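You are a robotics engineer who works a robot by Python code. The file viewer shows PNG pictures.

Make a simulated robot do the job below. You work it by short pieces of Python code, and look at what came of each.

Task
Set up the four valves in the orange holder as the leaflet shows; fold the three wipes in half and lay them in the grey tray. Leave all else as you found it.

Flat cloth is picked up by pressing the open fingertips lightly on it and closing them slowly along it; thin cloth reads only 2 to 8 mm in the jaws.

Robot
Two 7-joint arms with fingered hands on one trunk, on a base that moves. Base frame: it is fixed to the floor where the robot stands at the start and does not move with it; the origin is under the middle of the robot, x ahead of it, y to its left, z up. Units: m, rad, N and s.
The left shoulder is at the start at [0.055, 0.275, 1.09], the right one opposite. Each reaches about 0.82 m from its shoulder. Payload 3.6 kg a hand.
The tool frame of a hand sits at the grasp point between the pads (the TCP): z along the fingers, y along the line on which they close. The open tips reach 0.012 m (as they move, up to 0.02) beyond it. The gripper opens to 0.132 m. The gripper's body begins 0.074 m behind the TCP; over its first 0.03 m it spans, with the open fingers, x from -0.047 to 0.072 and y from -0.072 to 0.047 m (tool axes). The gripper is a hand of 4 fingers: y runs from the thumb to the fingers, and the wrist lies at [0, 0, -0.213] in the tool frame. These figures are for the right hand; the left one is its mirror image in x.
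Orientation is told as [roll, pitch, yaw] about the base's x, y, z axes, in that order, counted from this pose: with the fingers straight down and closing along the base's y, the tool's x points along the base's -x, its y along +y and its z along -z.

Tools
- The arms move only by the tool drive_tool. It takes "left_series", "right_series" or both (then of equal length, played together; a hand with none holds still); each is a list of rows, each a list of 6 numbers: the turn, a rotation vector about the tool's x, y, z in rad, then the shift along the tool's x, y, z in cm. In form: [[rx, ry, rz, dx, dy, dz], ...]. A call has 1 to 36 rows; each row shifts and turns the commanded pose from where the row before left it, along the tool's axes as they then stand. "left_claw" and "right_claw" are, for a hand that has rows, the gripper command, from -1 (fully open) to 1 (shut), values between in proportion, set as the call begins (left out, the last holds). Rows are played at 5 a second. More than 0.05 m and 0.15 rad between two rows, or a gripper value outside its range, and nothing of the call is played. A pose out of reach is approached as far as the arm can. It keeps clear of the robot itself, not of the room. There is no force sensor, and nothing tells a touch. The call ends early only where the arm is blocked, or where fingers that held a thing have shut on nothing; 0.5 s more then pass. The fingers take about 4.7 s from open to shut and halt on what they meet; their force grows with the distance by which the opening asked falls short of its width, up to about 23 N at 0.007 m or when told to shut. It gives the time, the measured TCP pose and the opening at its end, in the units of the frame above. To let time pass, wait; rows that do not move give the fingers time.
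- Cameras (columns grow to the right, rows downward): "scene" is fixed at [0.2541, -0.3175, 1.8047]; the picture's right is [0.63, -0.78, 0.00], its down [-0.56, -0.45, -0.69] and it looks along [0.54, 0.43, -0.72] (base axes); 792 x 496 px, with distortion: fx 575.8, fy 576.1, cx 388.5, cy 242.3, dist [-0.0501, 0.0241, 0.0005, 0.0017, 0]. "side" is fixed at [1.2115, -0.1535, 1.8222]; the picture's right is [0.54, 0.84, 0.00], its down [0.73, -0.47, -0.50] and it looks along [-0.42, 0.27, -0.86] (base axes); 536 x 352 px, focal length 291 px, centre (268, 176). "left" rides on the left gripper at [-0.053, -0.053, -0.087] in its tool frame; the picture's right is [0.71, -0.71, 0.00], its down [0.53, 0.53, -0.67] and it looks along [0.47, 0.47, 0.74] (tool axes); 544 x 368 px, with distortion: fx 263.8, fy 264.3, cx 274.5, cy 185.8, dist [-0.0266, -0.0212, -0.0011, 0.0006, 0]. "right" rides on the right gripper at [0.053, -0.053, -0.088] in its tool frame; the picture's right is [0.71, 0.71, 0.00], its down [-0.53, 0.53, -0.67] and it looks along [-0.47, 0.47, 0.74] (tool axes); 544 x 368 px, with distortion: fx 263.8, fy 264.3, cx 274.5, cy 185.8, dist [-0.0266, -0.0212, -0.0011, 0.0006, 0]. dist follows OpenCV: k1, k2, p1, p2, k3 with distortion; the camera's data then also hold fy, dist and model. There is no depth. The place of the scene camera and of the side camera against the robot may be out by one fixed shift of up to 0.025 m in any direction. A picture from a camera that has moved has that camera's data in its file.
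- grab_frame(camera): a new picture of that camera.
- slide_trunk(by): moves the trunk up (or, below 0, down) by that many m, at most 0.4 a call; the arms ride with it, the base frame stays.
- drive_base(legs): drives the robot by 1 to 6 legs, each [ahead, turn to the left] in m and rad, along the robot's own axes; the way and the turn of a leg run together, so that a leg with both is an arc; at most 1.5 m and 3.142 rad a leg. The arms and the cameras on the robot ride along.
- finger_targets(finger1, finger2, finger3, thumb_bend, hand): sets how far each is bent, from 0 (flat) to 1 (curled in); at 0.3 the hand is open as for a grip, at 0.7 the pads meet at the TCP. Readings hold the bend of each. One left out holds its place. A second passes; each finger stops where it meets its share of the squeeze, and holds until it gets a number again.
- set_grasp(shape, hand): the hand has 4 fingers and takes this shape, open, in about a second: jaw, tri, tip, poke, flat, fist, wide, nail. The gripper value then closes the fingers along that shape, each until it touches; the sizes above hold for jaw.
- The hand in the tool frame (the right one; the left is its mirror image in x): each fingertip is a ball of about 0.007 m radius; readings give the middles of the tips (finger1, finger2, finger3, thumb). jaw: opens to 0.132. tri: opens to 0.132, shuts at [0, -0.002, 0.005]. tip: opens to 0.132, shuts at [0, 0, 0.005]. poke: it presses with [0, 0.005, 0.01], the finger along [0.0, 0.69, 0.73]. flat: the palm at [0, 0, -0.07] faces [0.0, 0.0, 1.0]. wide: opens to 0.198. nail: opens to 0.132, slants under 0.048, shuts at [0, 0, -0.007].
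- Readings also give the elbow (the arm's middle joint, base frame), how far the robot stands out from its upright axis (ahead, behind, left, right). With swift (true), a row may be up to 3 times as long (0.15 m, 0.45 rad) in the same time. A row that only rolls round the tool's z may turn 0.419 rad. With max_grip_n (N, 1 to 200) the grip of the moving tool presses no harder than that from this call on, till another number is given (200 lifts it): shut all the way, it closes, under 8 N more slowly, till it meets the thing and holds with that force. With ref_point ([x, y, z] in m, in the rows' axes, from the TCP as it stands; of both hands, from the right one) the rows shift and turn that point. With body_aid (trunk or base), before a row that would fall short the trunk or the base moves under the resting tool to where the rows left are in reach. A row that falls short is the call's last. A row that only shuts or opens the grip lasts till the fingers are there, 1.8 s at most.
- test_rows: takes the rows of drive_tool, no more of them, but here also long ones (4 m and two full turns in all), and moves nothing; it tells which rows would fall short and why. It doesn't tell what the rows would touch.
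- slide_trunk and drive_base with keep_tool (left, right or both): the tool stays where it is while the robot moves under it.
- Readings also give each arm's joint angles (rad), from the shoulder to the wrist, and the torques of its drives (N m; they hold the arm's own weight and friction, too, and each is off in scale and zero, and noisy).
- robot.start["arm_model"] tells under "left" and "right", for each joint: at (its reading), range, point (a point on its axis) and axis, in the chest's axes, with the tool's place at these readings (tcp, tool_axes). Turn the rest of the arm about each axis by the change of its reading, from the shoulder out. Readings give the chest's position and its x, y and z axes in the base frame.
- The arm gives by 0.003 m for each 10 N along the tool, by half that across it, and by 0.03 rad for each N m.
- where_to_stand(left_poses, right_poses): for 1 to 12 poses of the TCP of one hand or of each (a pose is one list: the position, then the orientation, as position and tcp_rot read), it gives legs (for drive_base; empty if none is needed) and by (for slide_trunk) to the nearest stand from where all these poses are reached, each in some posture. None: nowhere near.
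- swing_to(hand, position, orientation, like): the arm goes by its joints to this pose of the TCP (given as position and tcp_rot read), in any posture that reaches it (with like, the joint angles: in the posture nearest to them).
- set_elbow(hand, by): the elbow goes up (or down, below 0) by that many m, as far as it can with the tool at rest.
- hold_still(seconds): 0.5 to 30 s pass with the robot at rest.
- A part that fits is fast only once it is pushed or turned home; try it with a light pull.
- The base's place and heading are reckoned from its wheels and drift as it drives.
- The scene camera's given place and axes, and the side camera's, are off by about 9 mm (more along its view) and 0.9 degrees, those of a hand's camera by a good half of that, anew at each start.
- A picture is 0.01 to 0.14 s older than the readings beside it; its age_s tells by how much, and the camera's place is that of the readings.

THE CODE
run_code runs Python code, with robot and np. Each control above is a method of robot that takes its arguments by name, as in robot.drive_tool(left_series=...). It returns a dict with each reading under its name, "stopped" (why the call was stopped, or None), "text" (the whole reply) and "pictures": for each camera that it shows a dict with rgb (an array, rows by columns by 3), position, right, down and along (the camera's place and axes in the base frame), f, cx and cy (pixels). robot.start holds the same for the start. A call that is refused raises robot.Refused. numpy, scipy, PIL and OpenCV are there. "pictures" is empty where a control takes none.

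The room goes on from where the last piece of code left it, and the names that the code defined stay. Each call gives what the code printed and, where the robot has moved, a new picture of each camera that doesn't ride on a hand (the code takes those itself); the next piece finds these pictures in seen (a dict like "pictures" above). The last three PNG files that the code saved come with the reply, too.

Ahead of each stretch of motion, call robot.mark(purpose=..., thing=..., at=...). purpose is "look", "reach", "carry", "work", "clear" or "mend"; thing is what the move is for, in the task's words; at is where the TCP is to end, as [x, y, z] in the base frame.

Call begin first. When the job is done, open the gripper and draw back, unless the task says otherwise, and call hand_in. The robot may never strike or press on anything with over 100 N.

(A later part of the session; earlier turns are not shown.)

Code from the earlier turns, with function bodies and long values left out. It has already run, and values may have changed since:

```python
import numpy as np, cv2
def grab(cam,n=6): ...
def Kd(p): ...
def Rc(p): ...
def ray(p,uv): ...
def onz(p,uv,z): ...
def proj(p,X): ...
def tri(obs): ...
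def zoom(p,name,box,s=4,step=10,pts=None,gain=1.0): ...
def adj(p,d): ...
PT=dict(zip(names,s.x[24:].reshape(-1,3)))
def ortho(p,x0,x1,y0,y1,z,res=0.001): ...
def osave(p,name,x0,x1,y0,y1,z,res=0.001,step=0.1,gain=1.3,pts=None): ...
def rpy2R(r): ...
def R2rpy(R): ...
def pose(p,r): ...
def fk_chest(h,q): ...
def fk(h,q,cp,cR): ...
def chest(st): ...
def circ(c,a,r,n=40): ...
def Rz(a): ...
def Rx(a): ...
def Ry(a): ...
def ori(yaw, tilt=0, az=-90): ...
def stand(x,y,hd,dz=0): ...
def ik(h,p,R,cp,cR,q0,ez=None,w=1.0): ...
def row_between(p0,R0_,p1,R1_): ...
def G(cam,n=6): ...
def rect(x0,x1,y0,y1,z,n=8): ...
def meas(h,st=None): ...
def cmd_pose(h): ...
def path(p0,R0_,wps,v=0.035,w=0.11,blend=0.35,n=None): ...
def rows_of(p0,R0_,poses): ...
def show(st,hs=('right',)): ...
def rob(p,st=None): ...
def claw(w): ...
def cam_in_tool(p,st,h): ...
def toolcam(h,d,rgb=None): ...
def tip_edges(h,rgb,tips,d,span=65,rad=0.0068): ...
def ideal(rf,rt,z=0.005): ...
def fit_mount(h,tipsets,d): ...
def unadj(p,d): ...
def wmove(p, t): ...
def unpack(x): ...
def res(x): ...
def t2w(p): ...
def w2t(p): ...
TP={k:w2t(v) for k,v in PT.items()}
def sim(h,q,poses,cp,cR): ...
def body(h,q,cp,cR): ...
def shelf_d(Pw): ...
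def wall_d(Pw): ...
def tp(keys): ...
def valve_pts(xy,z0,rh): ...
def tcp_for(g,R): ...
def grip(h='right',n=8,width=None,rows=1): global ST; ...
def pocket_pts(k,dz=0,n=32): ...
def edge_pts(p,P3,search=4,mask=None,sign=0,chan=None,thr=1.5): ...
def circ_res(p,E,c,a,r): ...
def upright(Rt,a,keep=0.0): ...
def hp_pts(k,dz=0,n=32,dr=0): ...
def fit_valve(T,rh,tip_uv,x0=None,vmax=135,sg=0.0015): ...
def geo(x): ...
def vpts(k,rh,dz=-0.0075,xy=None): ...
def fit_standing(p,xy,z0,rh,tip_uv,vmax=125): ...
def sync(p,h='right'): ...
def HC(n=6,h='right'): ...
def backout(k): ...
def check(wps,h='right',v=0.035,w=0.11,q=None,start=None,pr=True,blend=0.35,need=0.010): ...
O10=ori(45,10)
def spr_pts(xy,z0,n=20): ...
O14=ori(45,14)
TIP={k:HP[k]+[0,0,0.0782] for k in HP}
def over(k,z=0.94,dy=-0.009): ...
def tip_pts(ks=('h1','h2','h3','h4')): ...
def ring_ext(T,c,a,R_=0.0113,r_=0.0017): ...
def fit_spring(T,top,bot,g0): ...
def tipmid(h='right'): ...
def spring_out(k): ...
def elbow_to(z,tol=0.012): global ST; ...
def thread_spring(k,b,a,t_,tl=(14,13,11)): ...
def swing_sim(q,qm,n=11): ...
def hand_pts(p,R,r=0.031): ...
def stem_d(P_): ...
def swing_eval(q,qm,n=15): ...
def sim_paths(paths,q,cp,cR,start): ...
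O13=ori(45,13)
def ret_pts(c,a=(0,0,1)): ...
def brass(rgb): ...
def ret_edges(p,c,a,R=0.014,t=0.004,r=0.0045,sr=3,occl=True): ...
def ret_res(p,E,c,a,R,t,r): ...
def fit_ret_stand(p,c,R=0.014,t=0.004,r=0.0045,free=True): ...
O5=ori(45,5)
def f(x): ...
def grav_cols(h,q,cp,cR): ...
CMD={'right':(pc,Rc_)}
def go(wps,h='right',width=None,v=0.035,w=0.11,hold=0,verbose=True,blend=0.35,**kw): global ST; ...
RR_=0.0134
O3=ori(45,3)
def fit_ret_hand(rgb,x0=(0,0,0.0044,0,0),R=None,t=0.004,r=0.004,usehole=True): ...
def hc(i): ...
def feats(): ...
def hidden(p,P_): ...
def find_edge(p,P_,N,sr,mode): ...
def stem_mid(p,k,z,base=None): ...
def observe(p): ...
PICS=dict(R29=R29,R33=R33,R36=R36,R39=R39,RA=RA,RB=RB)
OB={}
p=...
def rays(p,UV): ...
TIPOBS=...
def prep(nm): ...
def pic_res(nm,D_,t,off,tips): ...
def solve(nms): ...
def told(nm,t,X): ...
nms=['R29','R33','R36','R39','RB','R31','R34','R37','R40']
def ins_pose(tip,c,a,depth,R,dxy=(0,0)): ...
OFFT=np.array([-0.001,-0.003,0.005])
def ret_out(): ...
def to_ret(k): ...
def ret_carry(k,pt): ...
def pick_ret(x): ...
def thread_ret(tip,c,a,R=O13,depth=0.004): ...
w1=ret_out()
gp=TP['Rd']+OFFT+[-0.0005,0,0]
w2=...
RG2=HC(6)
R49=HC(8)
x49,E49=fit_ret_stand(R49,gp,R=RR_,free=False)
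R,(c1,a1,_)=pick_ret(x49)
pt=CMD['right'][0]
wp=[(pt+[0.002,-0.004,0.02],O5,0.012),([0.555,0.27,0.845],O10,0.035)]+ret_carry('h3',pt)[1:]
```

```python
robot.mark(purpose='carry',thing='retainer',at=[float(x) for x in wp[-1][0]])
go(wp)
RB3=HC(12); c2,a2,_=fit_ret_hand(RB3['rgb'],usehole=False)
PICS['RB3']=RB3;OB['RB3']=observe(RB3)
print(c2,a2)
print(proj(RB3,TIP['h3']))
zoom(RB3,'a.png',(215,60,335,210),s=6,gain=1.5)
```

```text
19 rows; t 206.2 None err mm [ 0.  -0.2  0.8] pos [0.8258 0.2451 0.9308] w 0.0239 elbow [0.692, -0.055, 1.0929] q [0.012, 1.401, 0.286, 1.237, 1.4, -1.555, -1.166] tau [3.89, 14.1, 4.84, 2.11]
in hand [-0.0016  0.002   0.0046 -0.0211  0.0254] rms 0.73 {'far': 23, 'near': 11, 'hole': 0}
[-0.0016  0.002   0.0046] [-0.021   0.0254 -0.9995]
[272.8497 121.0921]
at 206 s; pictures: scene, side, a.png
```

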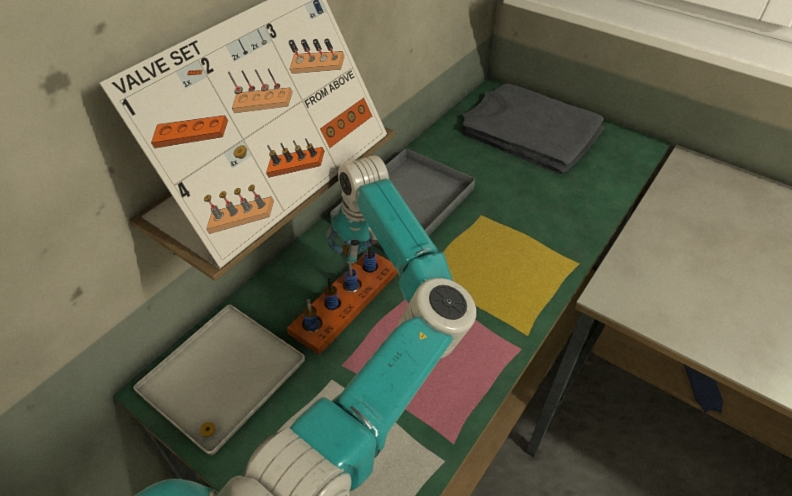

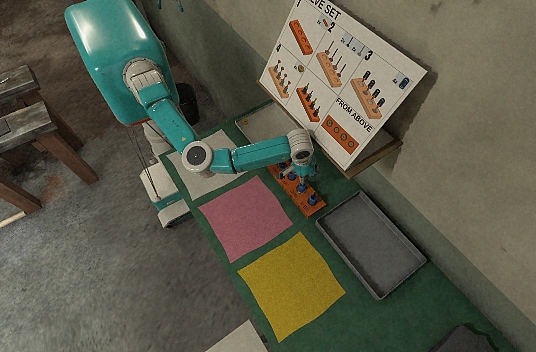

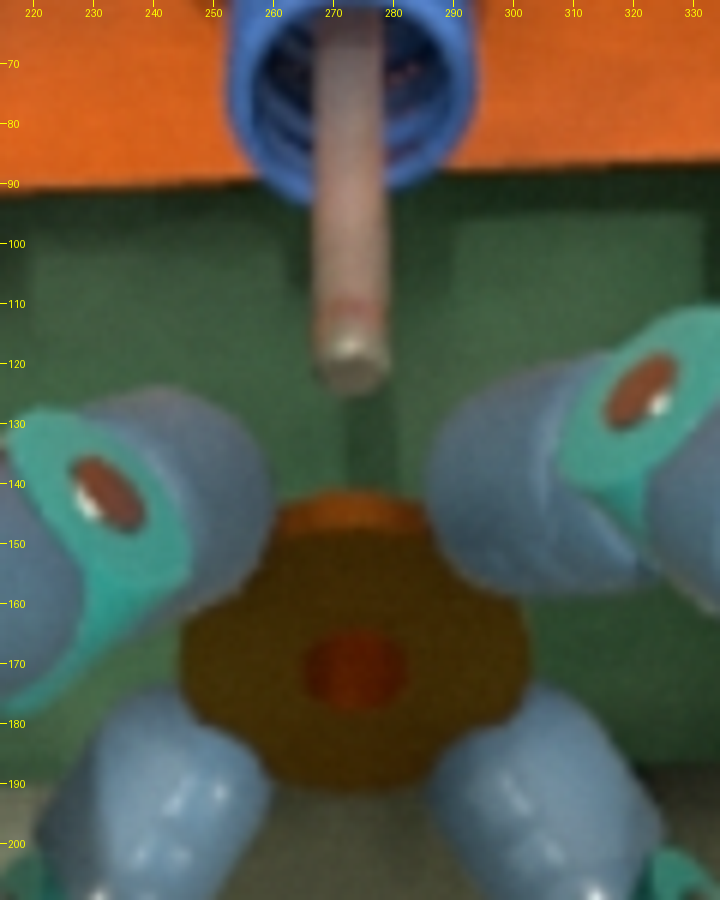

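```python
TIPOBS['RB3']=dict(h3=(273.2,121.3))
nms.append('RB3');off,tips,t,s=solve(nms);tip=told('RB3',t,tips[2])
print(tip,TIP['h3'])
cR_=0.6*c2+0.4*c1;aR=(a1+a2)/np.linalg.norm(a1+a2)
assert np.linalg.norm(tip-TIP['h3'])<0.002
robot.mark(purpose='carry',thing='retainer',at=[float(x) for x in ins_pose(tip,cR_,aR,0.0075,O13)])
p=thread_ret(tip,cR_,aR,depth=0.0075)
zoom(p,'a.png',(215,110,335,210),s=6,gain=1.8)
```

```text
[0.8257 0.2479 0.8939] [0.8258 0.2473 0.8945]
4 rows; clearances {('wrist', 'shelf'): (0.0094, 0), ('neck', 'shelf'): (0.0145, 0)} | end elbow [ 0.6905 -0.0584  1.0817] max j4 1.24 max j2 1.4 min j6 -1.55
Traceback (most recent call last):
  File "code98", line 7, in <module>
    p=thread_ret(tip,cR_,aR,depth=0.0075)
  File "code91", line 6, in thread_ret
    check(wp);go(wp)
    ~~~~~^^^^
  File "code43", line 12, in check
    assert min(v[0] for v in best.values())>need,'too close'
           ^^^^^^^^^^^^^^^^^^^^^^^^^^^^^^^^^^^^^
AssertionError: too close
at 206 s; pictures: none, as the robot has not moved
```

```python
p=thread_ret(tip,cR_,aR,R=O14,depth=0.0075)
zoom(p,'a.png',(215,110,335,210),s=6,gain=1.8)
```

```text
4 rows; clearances {('wrist', 'shelf'): (0.0099, 0), ('neck', 'shelf'): (0.0149, 0)} | end elbow [ 0.6904 -0.0621  1.08  ] max j4 1.25 max j2 1.39 min j6 -1.55
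Traceback (most recent call last):
  File "code99", line 1, in <module>
    p=thread_ret(tip,cR_,aR,R=O14,depth=0.0075)
  File "code91", line 6, in thread_ret
    check(wp);go(wp)
    ~~~~~^^^^
  File "code43", line 12, in check
    assert min(v[0] for v in best.values())>need,'too close'
           ^^^^^^^^^^^^^^^^^^^^^^^^^^^^^^^^^^^^^
AssertionError: too close
at 206 s; pictures: none, as the robot has not moved
```

```python
def thread_ret(tip,c,a,R=O13,depth=0.004,need=0.009):
    wp=[(ins_pose(tip,c,a,-0.004,R),R,0.008)]
    check(wp,need=need);go(wp)
    e=meas('right')[0]-CMD['right'][0]
    wp=[(ins_pose(tip,c,a,0.0,R)-e*[.5,.5,0],R,0.0025),(ins_pose(tip,c,a,depth,R)-e*[.5,.5,0],R,0.0025)]
    check(wp,need=need);go(wp)
    p=HC(8);c_,a_,_=fit_ret_hand(p['rgb'],usehole=False);print('shift in hand mm',np.round((c_-c)*1000,1));return p
p=thread_ret(tip,cR_,aR,R=O13,depth=0.0075)
zoom(p,'a.png',(215,110,335,210),s=6,gain=1.8)
```

```text
4 rows; clearances {('wrist', 'shelf'): (0.0094, 0), ('neck', 'shelf'): (0.0145, 0)} | end elbow [ 0.6905 -0.0584  1.0817] max j4 1.24 max j2 1.4 min j6 -1.55
4 rows; t 207.5 None err mm [-0.5 -0.5 -0. ] pos [0.8254 0.2421 0.9114] w 0.0228 elbow [0.6912, -0.06, 1.0819] q [-0.016, 1.368, 0.291, 1.244, 1.388, -1.522, -1.173] tau [4.34, 13.83, 4.68, 2.07]
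7 rows; clearances {('wrist', 'shelf'): (0.0115, 4), ('neck', 'shelf'): (0.0217, 0)} | end elbow [ 0.6892 -0.0572  1.0758] max j4 1.24 max j2 1.37 min j6 -1.52
7 rows; t 209.4 None err mm [ 0.3 -0.7  0.9] pos [0.8266 0.2429 0.9009] w 0.0223 elbow [0.6891, -0.058, 1.077] q [-0.007, 1.353, 0.274, 1.234, 1.377, -1.504, -1.182] tau [4.54, 13.61, 4.0, 2.32]
in hand [-0.0016  0.0021  0.0049 -0.0112  0.005 ] rms 0.81 {'far': 23, 'near': 12, 'hole': 0}
shift in hand mm [-0.2  0.1  0.6]
at 209 s; pictures: scene, side, a.png
```

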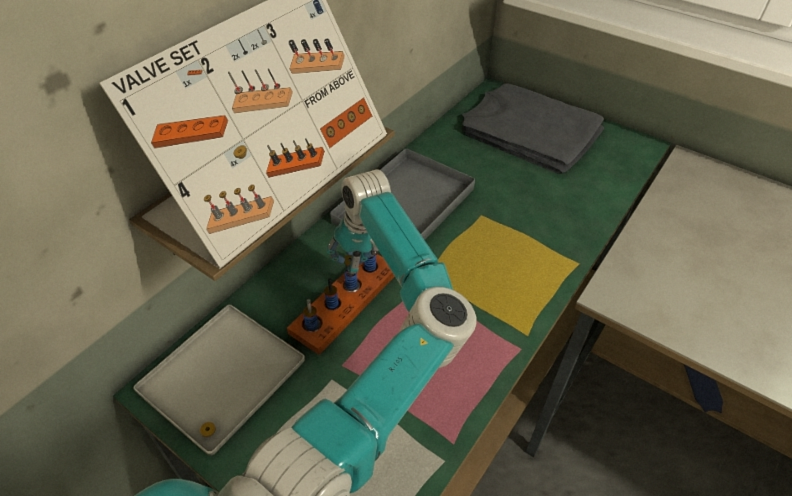

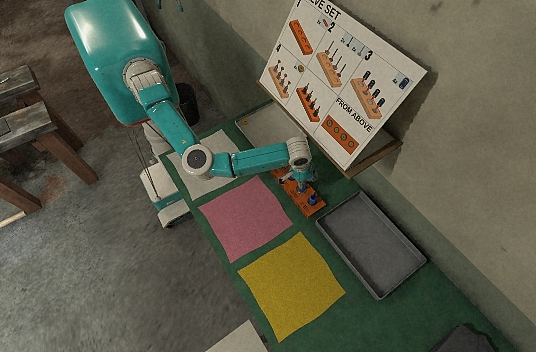

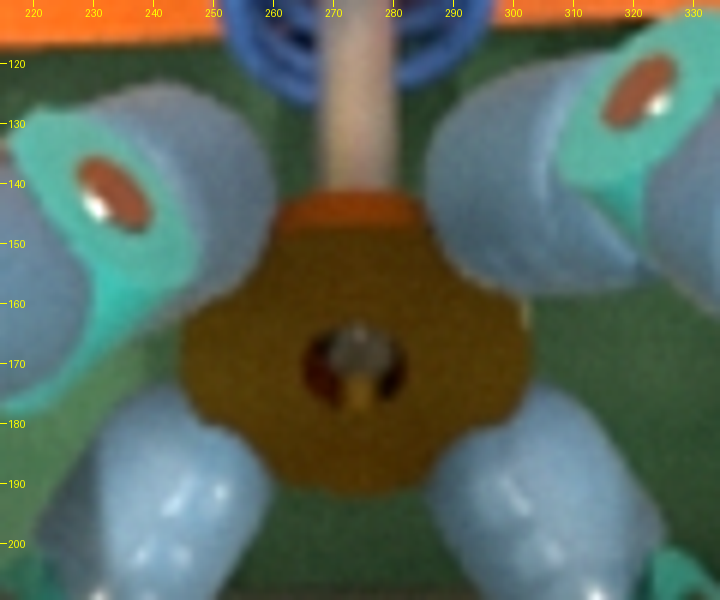

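```python
robot.mark(purpose='clear',thing='retainer',at=[float(x) for x in CMD['right'][0]])
grip(width=0.044,n=5)
p=HC(10)
print(fit_ret_stand(p,[tip[0],tip[1],0.859],R=RR_,free=False))
zoom(p,'a.png',(195,60,355,210),s=5,gain=1.5)
```

```text
grip: t 210.7 None w 0.043 [[0.0279, 0.0002, 0.0055], [0.0003, 0.0279, 0.0049], [-0.0275, 0.0006, 0.0047], [-0.0006, -0.0287, 0.0063]] pos [0.8265, 0.2435, 0.901]
retainer [0.8261 0.2471 0.8598 0.004  0.0045] rms 0.78 {'far': 37, 'near': 3, 'hole': 6}
(array([0.8261, 0.2471, 0.8598, 0.004 , 0.0045]), {'far': array([[293.8797, 126.1741],
       [294.8655, 125.1332],
       [295.5271, 123.8766],
       [296.1665, 122.6436],
       [296.795 , 121.4208],
       [297.3895, 120.1805],
       [297.867 , 118.8893],
       [298.491 , 117.5952],
       [298.5458, 116.1915],
       [298.4855, 114.7919],
       [248.0334, 117.5332],
       [248.1587, 118.9366],
       [248.6523, 120.2583],
       [249.2504, 121.5294],
       [249.7425, 122.851 ],
       [250.5586, 124.0165],
       [251.3581, 125.1937],
       [252.3111, 126.2693],
       [253.4439, 127.1857],
       [254.3599, 128.3339],
       [255.6943, 129.0302],
       [256.8507, 129.9545],
       [258.0155, 130.9254],
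       [259.3012, 131.7617],
       [260.6597, 132.516 ],
       [262.2112, 132.8494],
       [263.7025, 133.3242],
       [265.0585, 134.3548],
       [282.7923, 134.0928],
       [284.1636, 133.1691],
       [285.5342, 132.3748],
       [286.8724, 131.5892],
       [288.1806, 130.8022],
       [289.3144, 129.79  ],
       [290.8354, 129.3457],
       [292.0416, 128.4604],
       [293.1169, 127.4448]]), 'near': array([[294.6824, 102.1632],
       [294.3188, 100.6424],
       [254.2433,  98.2283]]), 'hole': array([[266.0122, 113.5485],
       [265.4007, 114.5802],
       [265.1266, 115.6983],
       [264.9987, 116.8096],
       [265.0955, 117.9314],
       [265.1461, 119.1794]])})
at 211 s; pictures: scene, side, a.png
```

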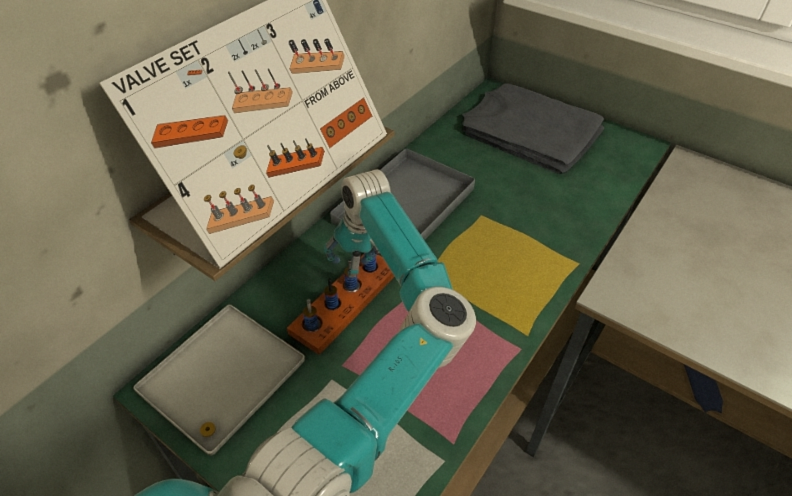

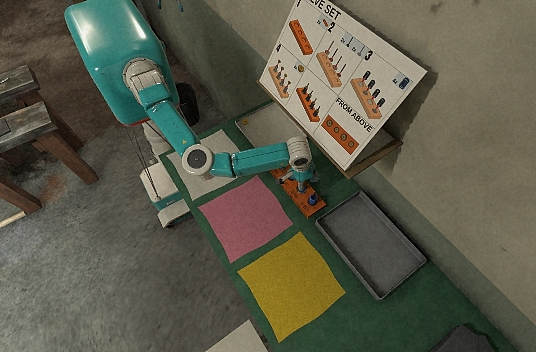

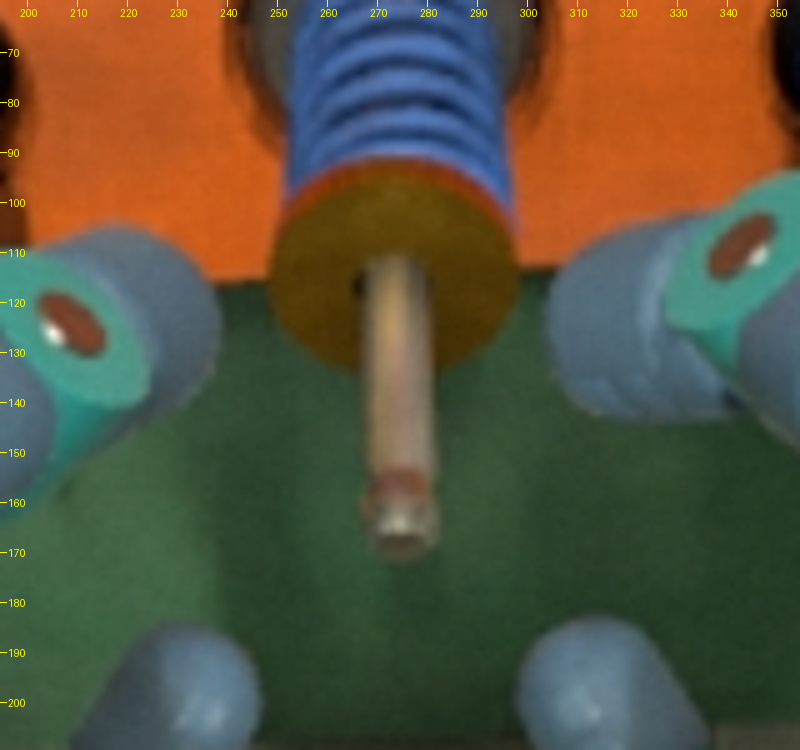

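```python
gp=TP['Ra']+OFFT; print(gp)
wp=ret_out()+[([0.58,0.192,0.868],O10,0.04),([0.49,0.235,0.85],O5,0.035),([gp[0],gp[1]-0.001,0.838],O3,0.025)]
qe,pe=check(wp,need=0.009)
print(np.round(qe,3))
g=gp+[0,0,0.0043]
qe2,pe2=check([(g,O3,0.007)],q=qe,start=pe)
print(np.round(qe2,3))
print(robot.start['arm_model']['right'])
poses=path(*CMD['right'],wp,0.035,0.11,0.35); rows=rows_of(*CMD['right'],poses)
print(robot.test_rows(right_series=rows)['text'][:600])
```

```text
[0.4135 0.2304 0.8106]
18 rows; clearances {('wrist', 'shelf'): (0.013, 0), ('neck', 'shelf'): (0.026, 0)} | end elbow [0.6262 0.0368 0.9758] max j4 2.27 max j2 1.35 min j6 -1.85
[ 0.38   0.974 -0.436  2.27   1.067 -1.848  0.16 ]
5 rows; clearances {} | end elbow [0.6239 0.0297 0.968 ] max j4 2.27 max j2 0.97 min j6 -1.84
[ 0.349  0.959 -0.474  2.236  1.005 -1.798  0.131]
{'at': [1.82265, 0.32446, -0.98035, 1.82265, 1.83155, -1.79734, 0.3564], 'range': [[-1.15192, 2.96706], [-0.40143, 2.56563], [-2.56563, 2.56563], [0.03491, 2.51327], [-2.86234, 2.86234], [-2.00713, 2.00713], [-3.00197, 3.00197]], 'point': [[0.0188, -0.2146, 0.0014], [0.0382, -0.2752, 0.0255], [0.1288, -0.2705, 0.0485], [0.3367, -0.2317, 0.1103], [0.3303, -0.1394, 0.1381], [0.2604, 0.0392, 0.1781], [0.2638, 0.0392, 0.1232]], 'axis': [[-0.0003, -0.9553, 0.2955], [0.2501, -0.2862, -0.925], [0.9679, 0.0503, 0.2462], [-0.2211, -0.2951, 0.9296], [-0.3568, 0.9115, 0.2045], [0.9339, 0.3529, 0.0568], [0.0602, 0.0011, -0.9982]], 'slides': [False, False, False, False, False, False, False], 'tcp': [0.2733, 0.0394, -0.0344], 'tool_axes': [[-0.9982, -0.0042, -0.0602], [-0.0043, 1.0, 0.0009], [0.0602, 0.0011, -0.9982]]}
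every row is in reach
right fingertips at the last pose, as now bent (base frame): [[0.394, 0.21, 0.833], [0.394, 0.249, 0.835], [0.433, 0.249, 0.835], [0.434, 0.209, 0.832]]
at 211 s; pictures: scene, side
```

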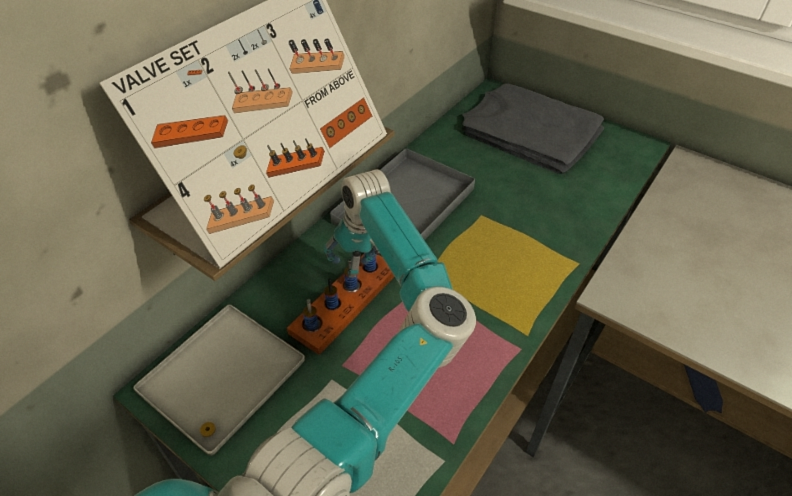

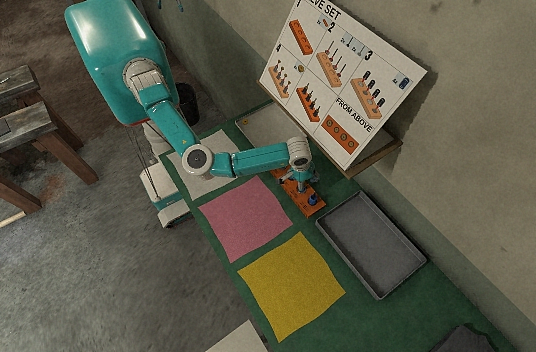

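```python
robot.mark(purpose='reach',thing='retainer',at=[float(x) for x in g])
go(wp,width=0.040)
p=HC(10)
x50,_=fit_ret_stand(p,[gp[0],gp[1],0.811],R=RR_,free=False)
print(x50)
zoom(p,'a.png',(175,50,375,230),s=4,gain=1.3,pts=[proj(p,x50[:3])])
```

```text
18 rows; t 214.6 None err mm [ 0.3 -0.2  0.7] pos [0.4138 0.2292 0.8387] w 0.0405 elbow [0.6428, 0.046, 1.0109] q [0.457, 1.094, -0.555, 2.285, 1.138, -1.73, 0.229] tau [6.28, 5.58, 3.91, 2.13]
retainer [0.414  0.2301 0.8114 0.004  0.0039] rms 2.32 {'far': 49, 'near': 36, 'hole': 36}
[0.414  0.2301 0.8114 0.004  0.0039]
at 215 s; pictures: scene, side, a.png
```

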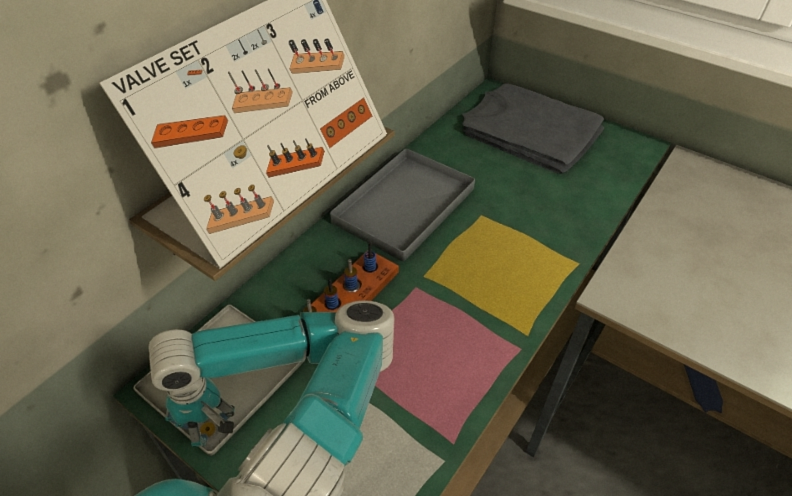

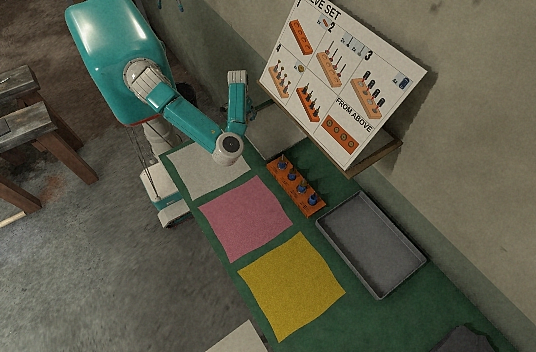

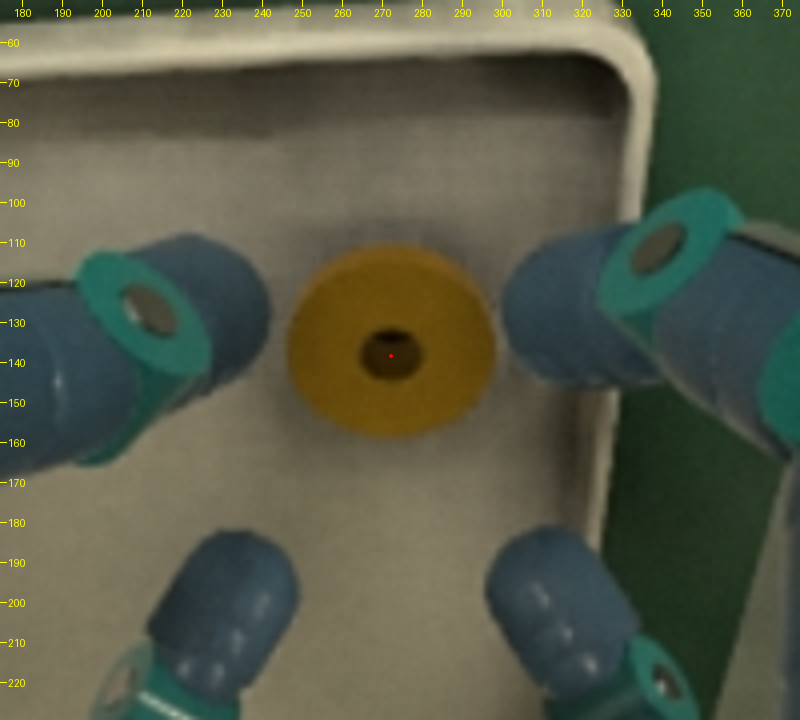

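```python
print({k:np.round(v,4) for k,v in PT.items() if k[0] not in 'wpy'})
for z in (0.812,0.816,0.82,0.825):
    print(z,[np.round(onz(p,uv,z),4) for uv in [(331,110),(322,190),(250,66)]])
print('floor',[np.round(onz(p,uv,0.802),4) for uv in [(318,120),(312,190),(250,82)]])
zoom(p,'a.png',(0,0,544,368),s=2,gain=1.3)
```

```text
{'Ra': array([0.4346, 0.2374, 0.8056]), 'Rb': array([0.5457, 0.2385, 0.806 ]), 'Rc': array([0.5899, 0.2861, 0.8061]), 'Rd': array([0.5503, 0.3933, 0.8059]), 'Sa': array([0.4815, 0.2715, 0.8808]), 'Sb': array([0.4945, 0.355 , 0.8805]), 'Ba': array([0.4359, 0.3499, 0.8809]), 'Bb': array([0.5862, 0.3382, 0.8808]), 'h3': array([0.8494, 0.2464, 0.8148]), 'h4': array([0.9148, 0.25  , 0.8148]), 'hA': array([0.9539, 0.2853, 0.8149]), 'hB': array([0.9564, 0.1992, 0.815 ]), 'hD': array([0.6844, 0.1922, 0.815 ]), 'hC': array([0.6819, 0.2774, 0.8149]), 'tA': array([1.3008, 0.4368, 0.8295]), 'tB': array([1.3061, 0.2204, 0.8295]), 'tC': array([0.9815, 0.4267, 0.8295]), 'tD': array([0.9868, 0.2109, 0.8295]), 'lf': array([0.9851, 0.255 , 1.1338]), 'Pa': array([0.4282, 0.2973, 0.8356]), 'Pb': array([0.4239, 0.396 , 0.8353]), 'Pc': array([0.6268, 0.2266, 0.8355]), 'Pd': array([0.6215, 0.3912, 0.8356]), 'h1': array([0.7197, 0.2434, 0.8149]), 'h2': array([0.7844, 0.2454, 0.8148])}
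0.812 [array([0.3864, 0.2138, 0.812 ]), array([0.3841, 0.2678, 0.812 ]), array([0.4229, 0.1933, 0.812 ])]
0.816 [array([0.3873, 0.2116, 0.816 ]), array([0.3851, 0.2636, 0.816 ]), array([0.4225, 0.1918, 0.816 ])]
0.82 [array([0.3883, 0.2093, 0.82  ]), array([0.3862, 0.2594, 0.82  ]), array([0.4221, 0.1903, 0.82  ])]
0.825 [array([0.3895, 0.2065, 0.825 ]), array([0.3875, 0.2542, 0.825 ]), array([0.4217, 0.1884, 0.825 ])]
floor [array([0.39  , 0.2252, 0.802 ]), array([0.3882, 0.2781, 0.802 ]), array([0.4243, 0.2045, 0.802 ])]
at 215 s; pictures: a.png
```

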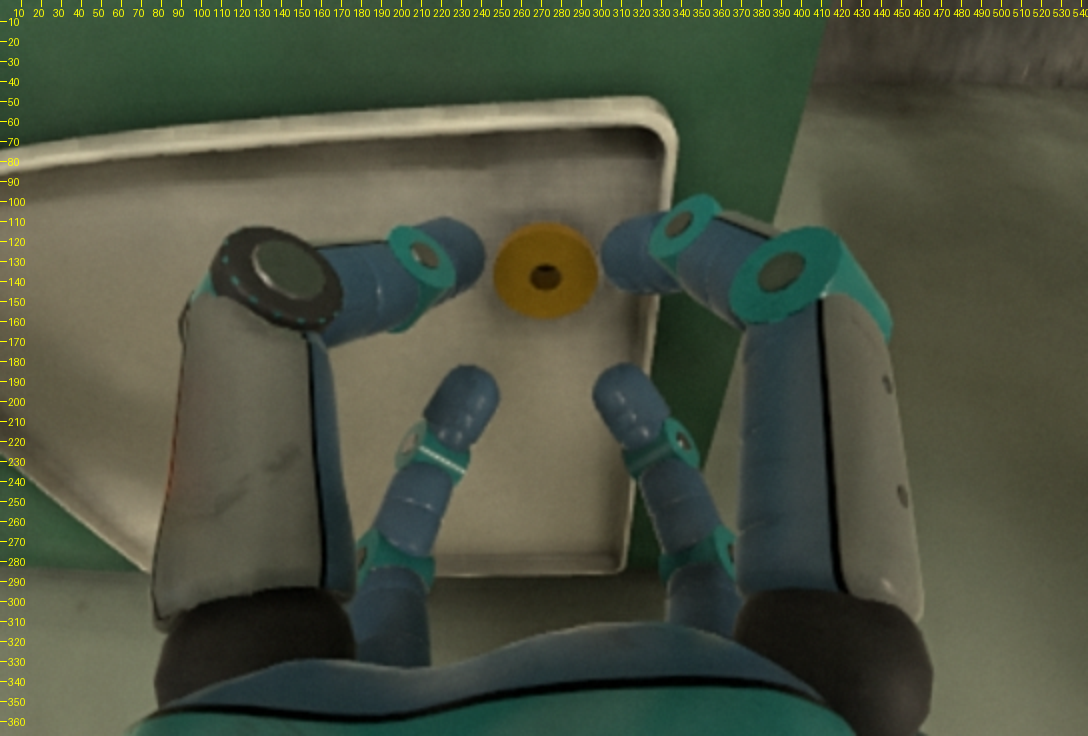

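```python
S=G('scene',8)
zoom(S,'a.png',(170,400,260,470),s=8,gain=1.5)
print(OFFT)
```

```text
[-0.001 -0.003  0.005]
at 215 s; pictures: a.png
```

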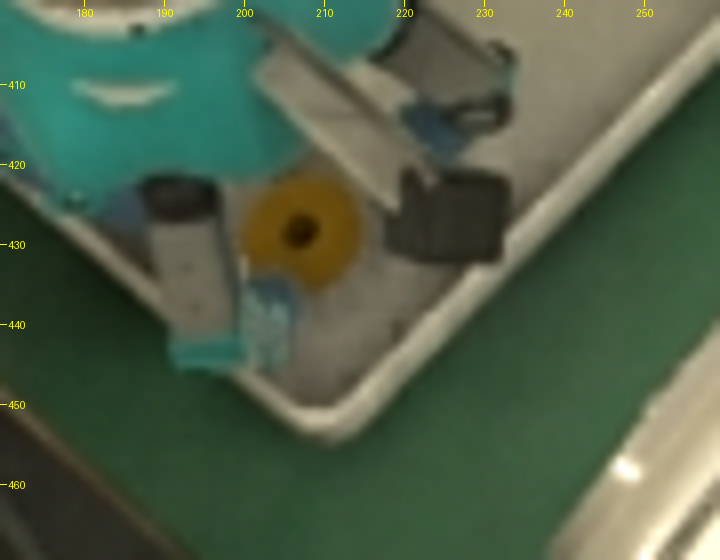

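```python
w=onz(S,(207.1,428.3),0.8064); d=x50[:3]-w
S2=dict(S);S2['position']=np.array(S['position'])+d
print(d,tri([(S2,(209,450.0)),(p,(329,65))]))
```

```text
[-0.0204 -0.0069  0.005 ] (array([0.3896, 0.1943, 0.8116]), [0.001, 0.001])
at 215 s; pictures: none, as the robot has not moved
```

```python
g=np.array([x50[0]+0.0002,x50[1]+0.0002,x50[2]+0.0040])
wp=[(g+[0,0,0.011],O3,0.008),(g,O3,0.007)]
check(wp);go(wp,width=0.035)
grip(n=5); R=HC(6); c1,a1,_=fit_ret_hand(R['rgb'])
zoom(R,'a.png',(170,90,400,300),s=3)
pt=CMD['right'][0]
for RR in (O13,O14):
    wp=[(pt+[0.002,0.0,0.022],O5,0.012),([0.50,0.215,0.85],O10,0.035),([0.595,0.21,0.866],RR,0.035),([0.655,0.205,0.922],RR,0.035),([TIP['h4'][0]-0.03,0.224,0.928],RR,0.035),(np.array([TIP['h4'][0],TIP['h4'][1]-0.003,0.930]),RR,0.02)]
    try:
        qe,pe=check(wp,need=0.005)
        check([(ins_pose(TIP['h4'],c1,a1,-0.004,RR),RR,0.008),(ins_pose(TIP['h4'],c1,a1,0.0075,RR),RR,0.0025)],q=qe,start=pe,need=0.005)
    except AssertionError as e: print(e)
```

```text
5 rows; clearances {} | end elbow [0.6398 0.0399 1.0002] max j4 2.27 max j2 1.09 min j6 -1.72
5 rows; t 215.8 None err mm [ 0.2 -0.2  0.7] pos [0.4144 0.2301 0.8161] w 0.0352 elbow [0.6411, 0.04, 1.0019] q [0.426, 1.075, -0.59, 2.25, 1.079, -1.684, 0.202] tau [6.98, 5.97, 3.83, 2.79]
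grip: t 217.0 None w 0.0232 [[0.0178, 0.0002, 0.0046], [0.0003, 0.0181, 0.0052], [-0.0185, -0.0001, 0.0047], [0.0004, -0.018, 0.0049]] pos [0.4146, 0.2302, 0.8166]
in hand [-0.0012  0.0004  0.0037 -0.0285  0.0366] rms 1.24 {'far': 24, 'near': 11, 'hole': 36}
21 rows; clearances {('wrist', 'shelf'): (0.0101, 20), ('neck', 'shelf'): (0.017, 20)} | end elbow [ 0.6888 -0.0097  1.1256] max j4 2.33 max j2 1.63 min j6 -1.69
10 rows; clearances {('wrist', 'shelf'): (0.0101, 6), ('neck', 'shelf'): (0.0173, 0)} | end elbow [ 0.6879 -0.0097  1.1113] max j4 0.79 max j2 1.5 min j6 -1.45
21 rows; clearances {('wrist', 'shelf'): (0.0137, 20), ('neck', 'shelf'): (0.02, 20)} | end elbow [ 0.6897 -0.0142  1.1256] max j4 2.33 max j2 1.61 min j6 -1.69
10 rows; clearances {('wrist', 'shelf'): (0.0138, 1), ('neck', 'shelf'): (0.0203, 0)} | end elbow [ 0.6888 -0.0143  1.1112] max j4 0.81 max j2 1.51 min j6 -1.43
at 217 s; pictures: scene, side, a.png
```

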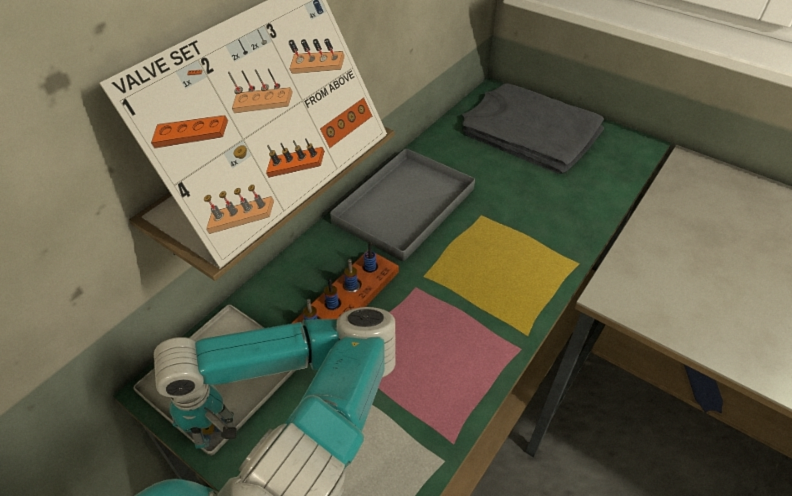

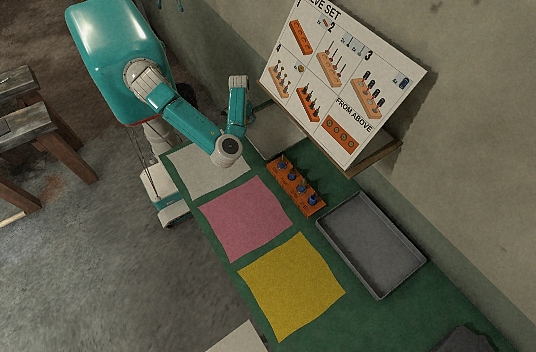

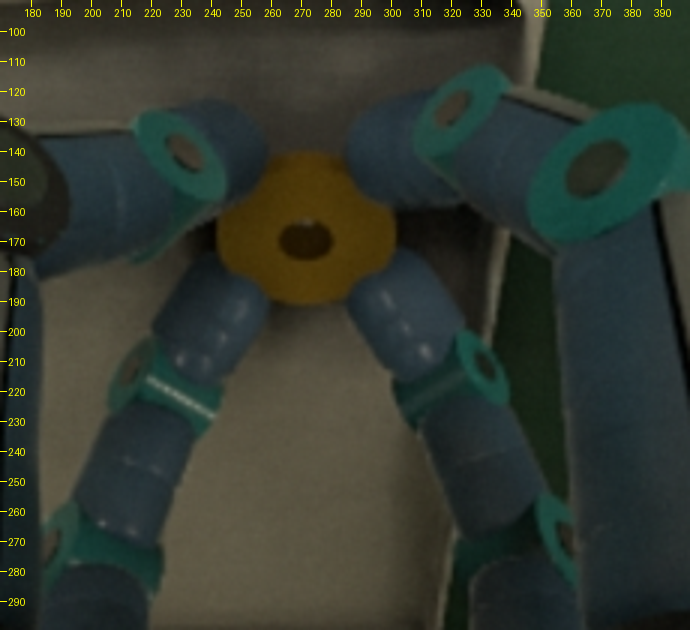

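```python
RR=O13
wp=[(pt+[0.002,0.0,0.022],O5,0.012),([0.50,0.215,0.85],O10,0.035),([0.595,0.21,0.866],RR,0.035),([0.655,0.205,0.922],RR,0.035),([TIP['h4'][0]-0.03,0.224,0.928],RR,0.035),(np.array([TIP['h4'][0],TIP['h4'][1]-0.003,0.930]),RR,0.02)]
robot.mark(purpose='carry',thing='retainer',at=[float(x) for x in wp[-1][0]])
go(wp)
RB4=HC(12); c2,a2,_=fit_ret_hand(RB4['rgb'],usehole=False)
PICS['RB4']=RB4;OB['RB4']=observe(RB4)
print(c2,a2)
print(proj(RB4,TIP['h4']))
zoom(RB4,'a.png',(215,60,335,210),s=6,gain=1.8)
```

```text
21 rows; t 221.8 None err mm [-0.  -0.8  0.2] pos [0.8907 0.2444 0.9302] w 0.0237 elbow [0.6889, -0.012, 1.126] q [0.333, 1.497, -0.143, 0.799, 1.567, -1.454, -1.461] tau [5.42, 14.86, 3.86, 1.97]
in hand [-0.0015  0.0007  0.0043 -0.0049  0.044 ] rms 0.69 {'far': 23, 'near': 11, 'hole': 0}
[-0.0015  0.0007  0.0043] [-0.0049  0.044  -0.999 ]
[272.864 123.937]
at 222 s; pictures: scene, side, a.png
```

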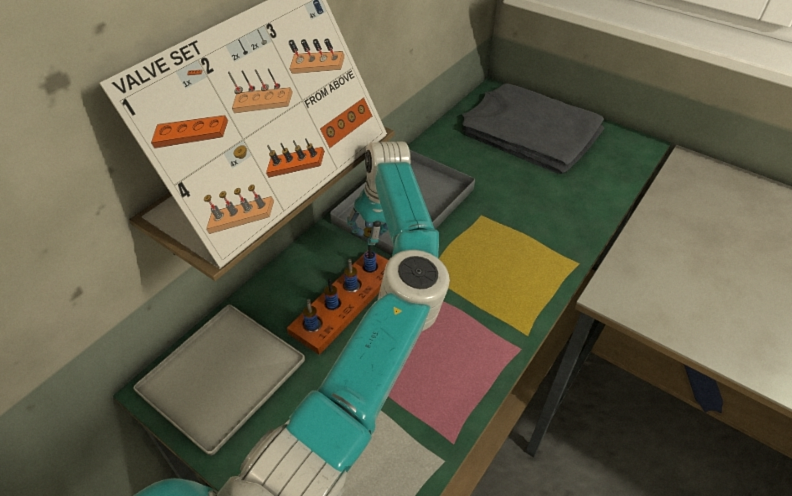

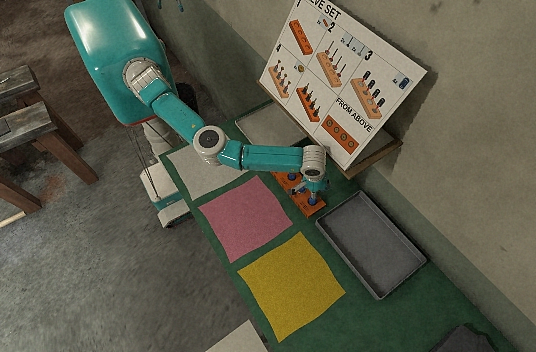

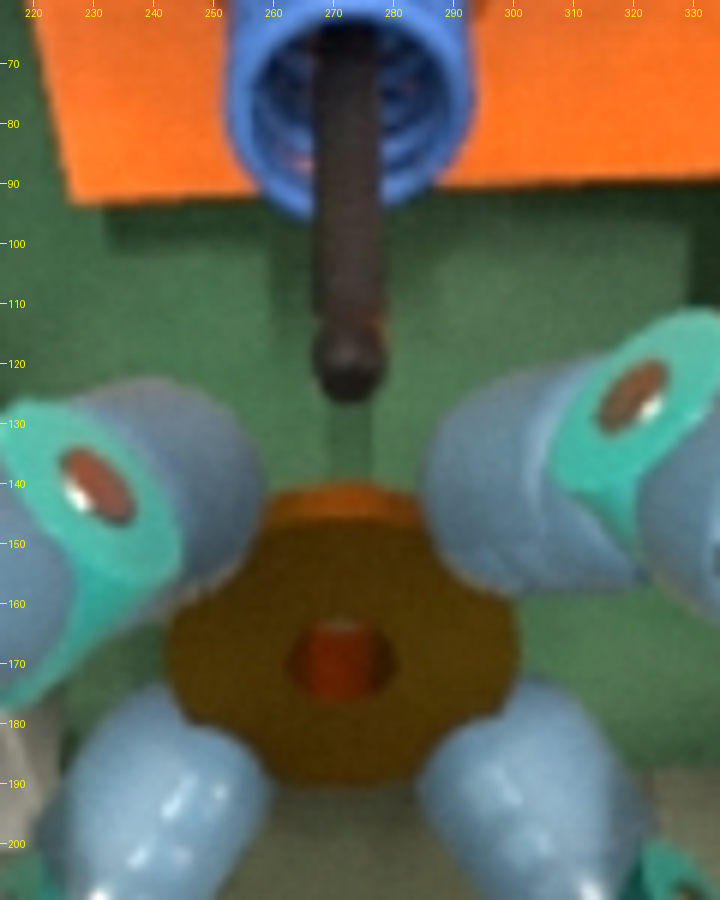

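```python
TIPOBS['RB4']=dict(h4=(272.6,123.0))
nms.append('RB4');off,tips,t,s=solve(nms);tip=told('RB4',t,tips[3])
print(tip,TIP['h4'])
cR_=0.6*c2+0.4*c1;aR=(a1+a2)/np.linalg.norm(a1+a2)
assert np.linalg.norm(tip-TIP['h4'])<0.002
robot.mark(purpose='carry',thing='retainer',at=[float(x) for x in ins_pose(tip,cR_,aR,0.0075,O13)])
p=thread_ret(tip,cR_,aR,depth=0.0075,need=0.0085)
zoom(p,'a.png',(215,110,335,210),s=6,gain=1.8)
```

```text
[0.8907 0.2483 0.8936] [0.8908 0.2482 0.8945]
4 rows; clearances {('wrist', 'shelf'): (0.0104, 0), ('neck', 'shelf'): (0.0182, 0)} | end elbow [ 0.6886 -0.0116  1.1156] max j4 0.8 max j2 1.49 min j6 -1.45
4 rows; t 223.0 None err mm [ 0.5 -0.6  0.3] pos [0.8905 0.2436 0.9114] w 0.0237 elbow [0.6889, -0.0129, 1.117] q [0.304, 1.473, -0.138, 0.803, 1.564, -1.421, -1.463] tau [5.56, 14.36, 3.54, 1.38]
8 rows; clearances {('wrist', 'shelf'): (0.0102, 5), ('neck', 'shelf'): (0.0226, 0)} | end elbow [ 0.6876 -0.0097  1.1094] max j4 0.8 max j2 1.47 min j6 -1.42
7 rows; t 224.4 None err mm [-0.1 -0.7  0.7] pos [0.8897 0.2445 0.9003] w 0.0235 elbow [0.688, -0.0119, 1.111] q [0.3, 1.456, -0.141, 0.801, 1.557, -1.401, -1.464] tau [6.17, 13.58, 3.67, 1.05]
in hand [-0.0017  0.0006  0.0046 -0.0135  0.0048] rms 0.53 {'far': 23, 'near': 11, 'hole': 0}
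shift in hand mm [-0.3  0.   0.5]
at 224 s; pictures: scene, side, a.png
```

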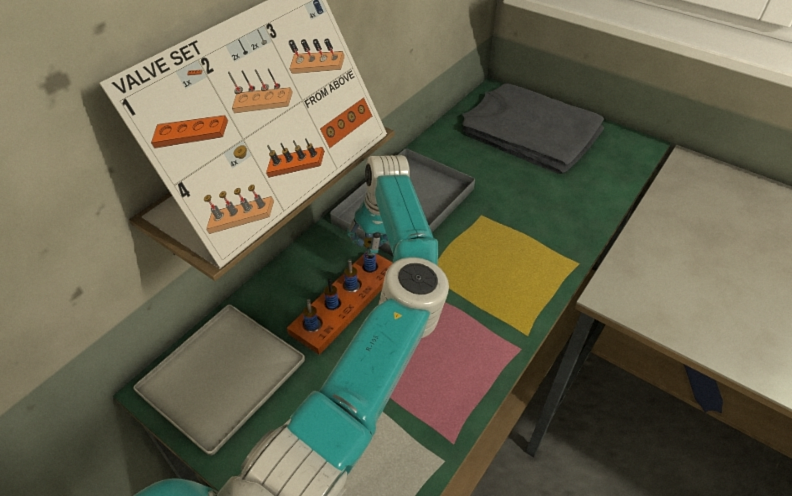

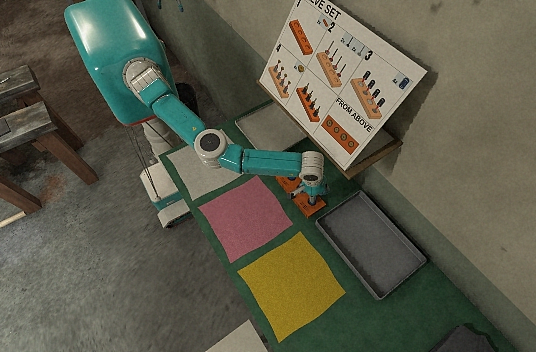

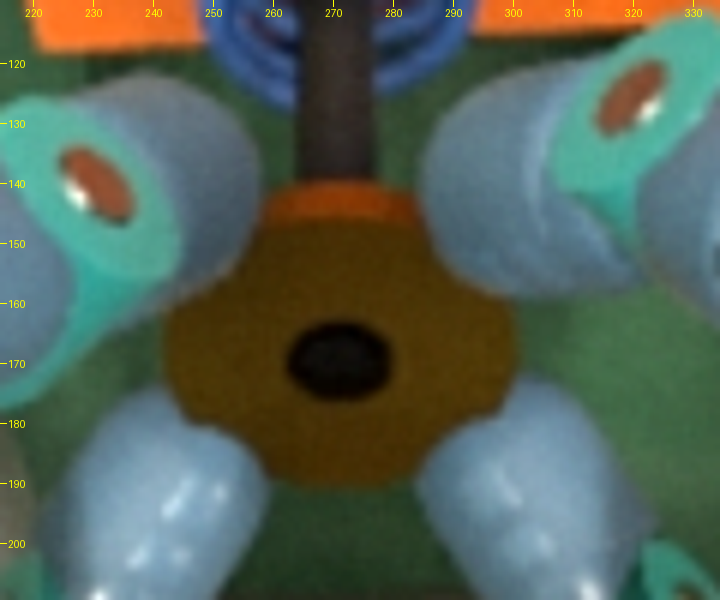

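```python
robot.mark(purpose='clear',thing='retainer',at=[float(x) for x in CMD['right'][0]])
grip(width=0.044,n=5)
p=HC(10); PICS['END']=p
x,_=fit_ret_stand(p,[tip[0],tip[1],0.859],R=RR_,free=False)
zoom(p,'b.png',(0,0,544,368),s=2,gain=1.3)
zoom(p,'a.png',(195,30,500,210),s=4,gain=1.5)
```

```text
grip: t 225.6 None w 0.043 [[0.0278, 0.0002, 0.0044], [-0.0005, 0.0283, 0.0062], [-0.0287, 0.0001, 0.0049], [-0.0003, -0.0293, 0.0053]] pos [0.8897, 0.2447, 0.9009]
retainer [0.8907 0.2494 0.8585 0.004  0.0044] rms 1.49 {'far': 37, 'near': 4, 'hole': 28}
at 226 s; pictures: scene, side, b.png, a.png
```

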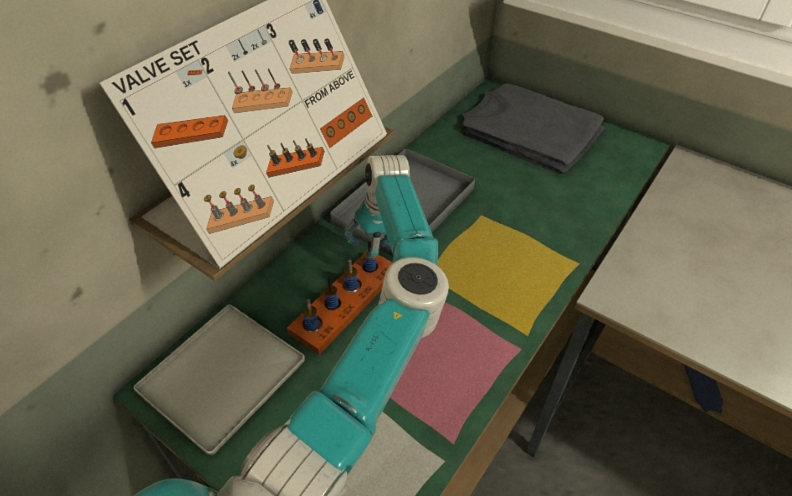

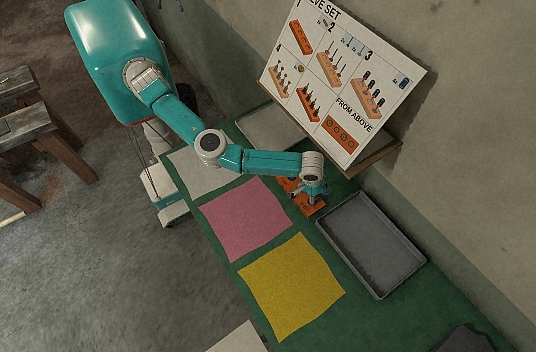

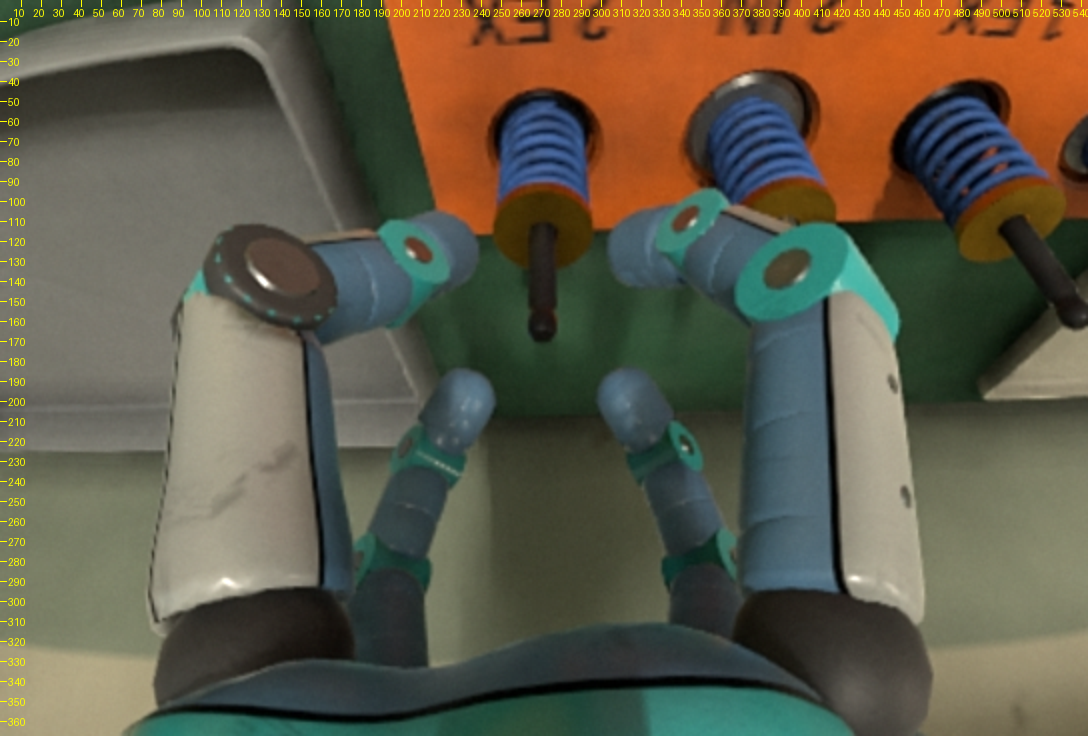

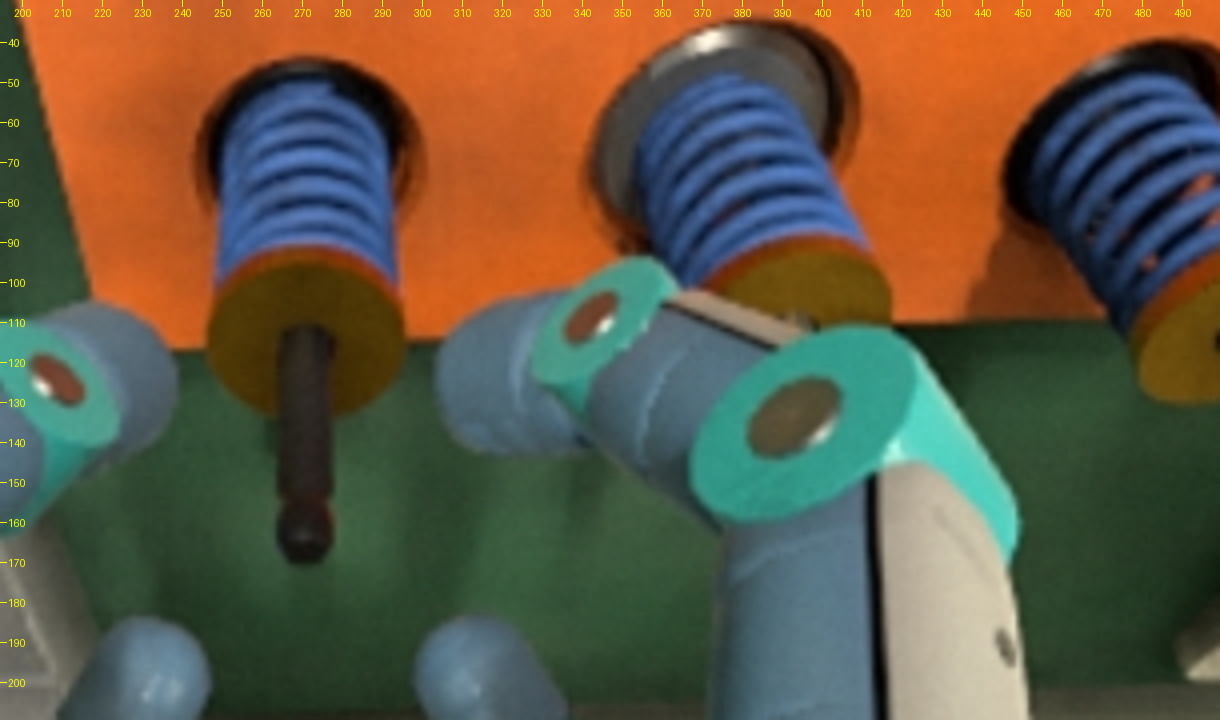

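```python
S=G('scene',10); D=G('side',10)
osave(D,'a.png',-0.8,1.5,-1.5,0.4,0.0,res=0.0025,step=0.2,gain=1.6)
osave(S,'b.png',0.35,1.35,-0.2,0.47,0.793,res=0.001,step=0.1,gain=1.5)
zoom(D,'c.png',(0,0,300,352),s=3,gain=1.6)
```

```text
at 226 s; pictures: a.png, b.png, c.png
```

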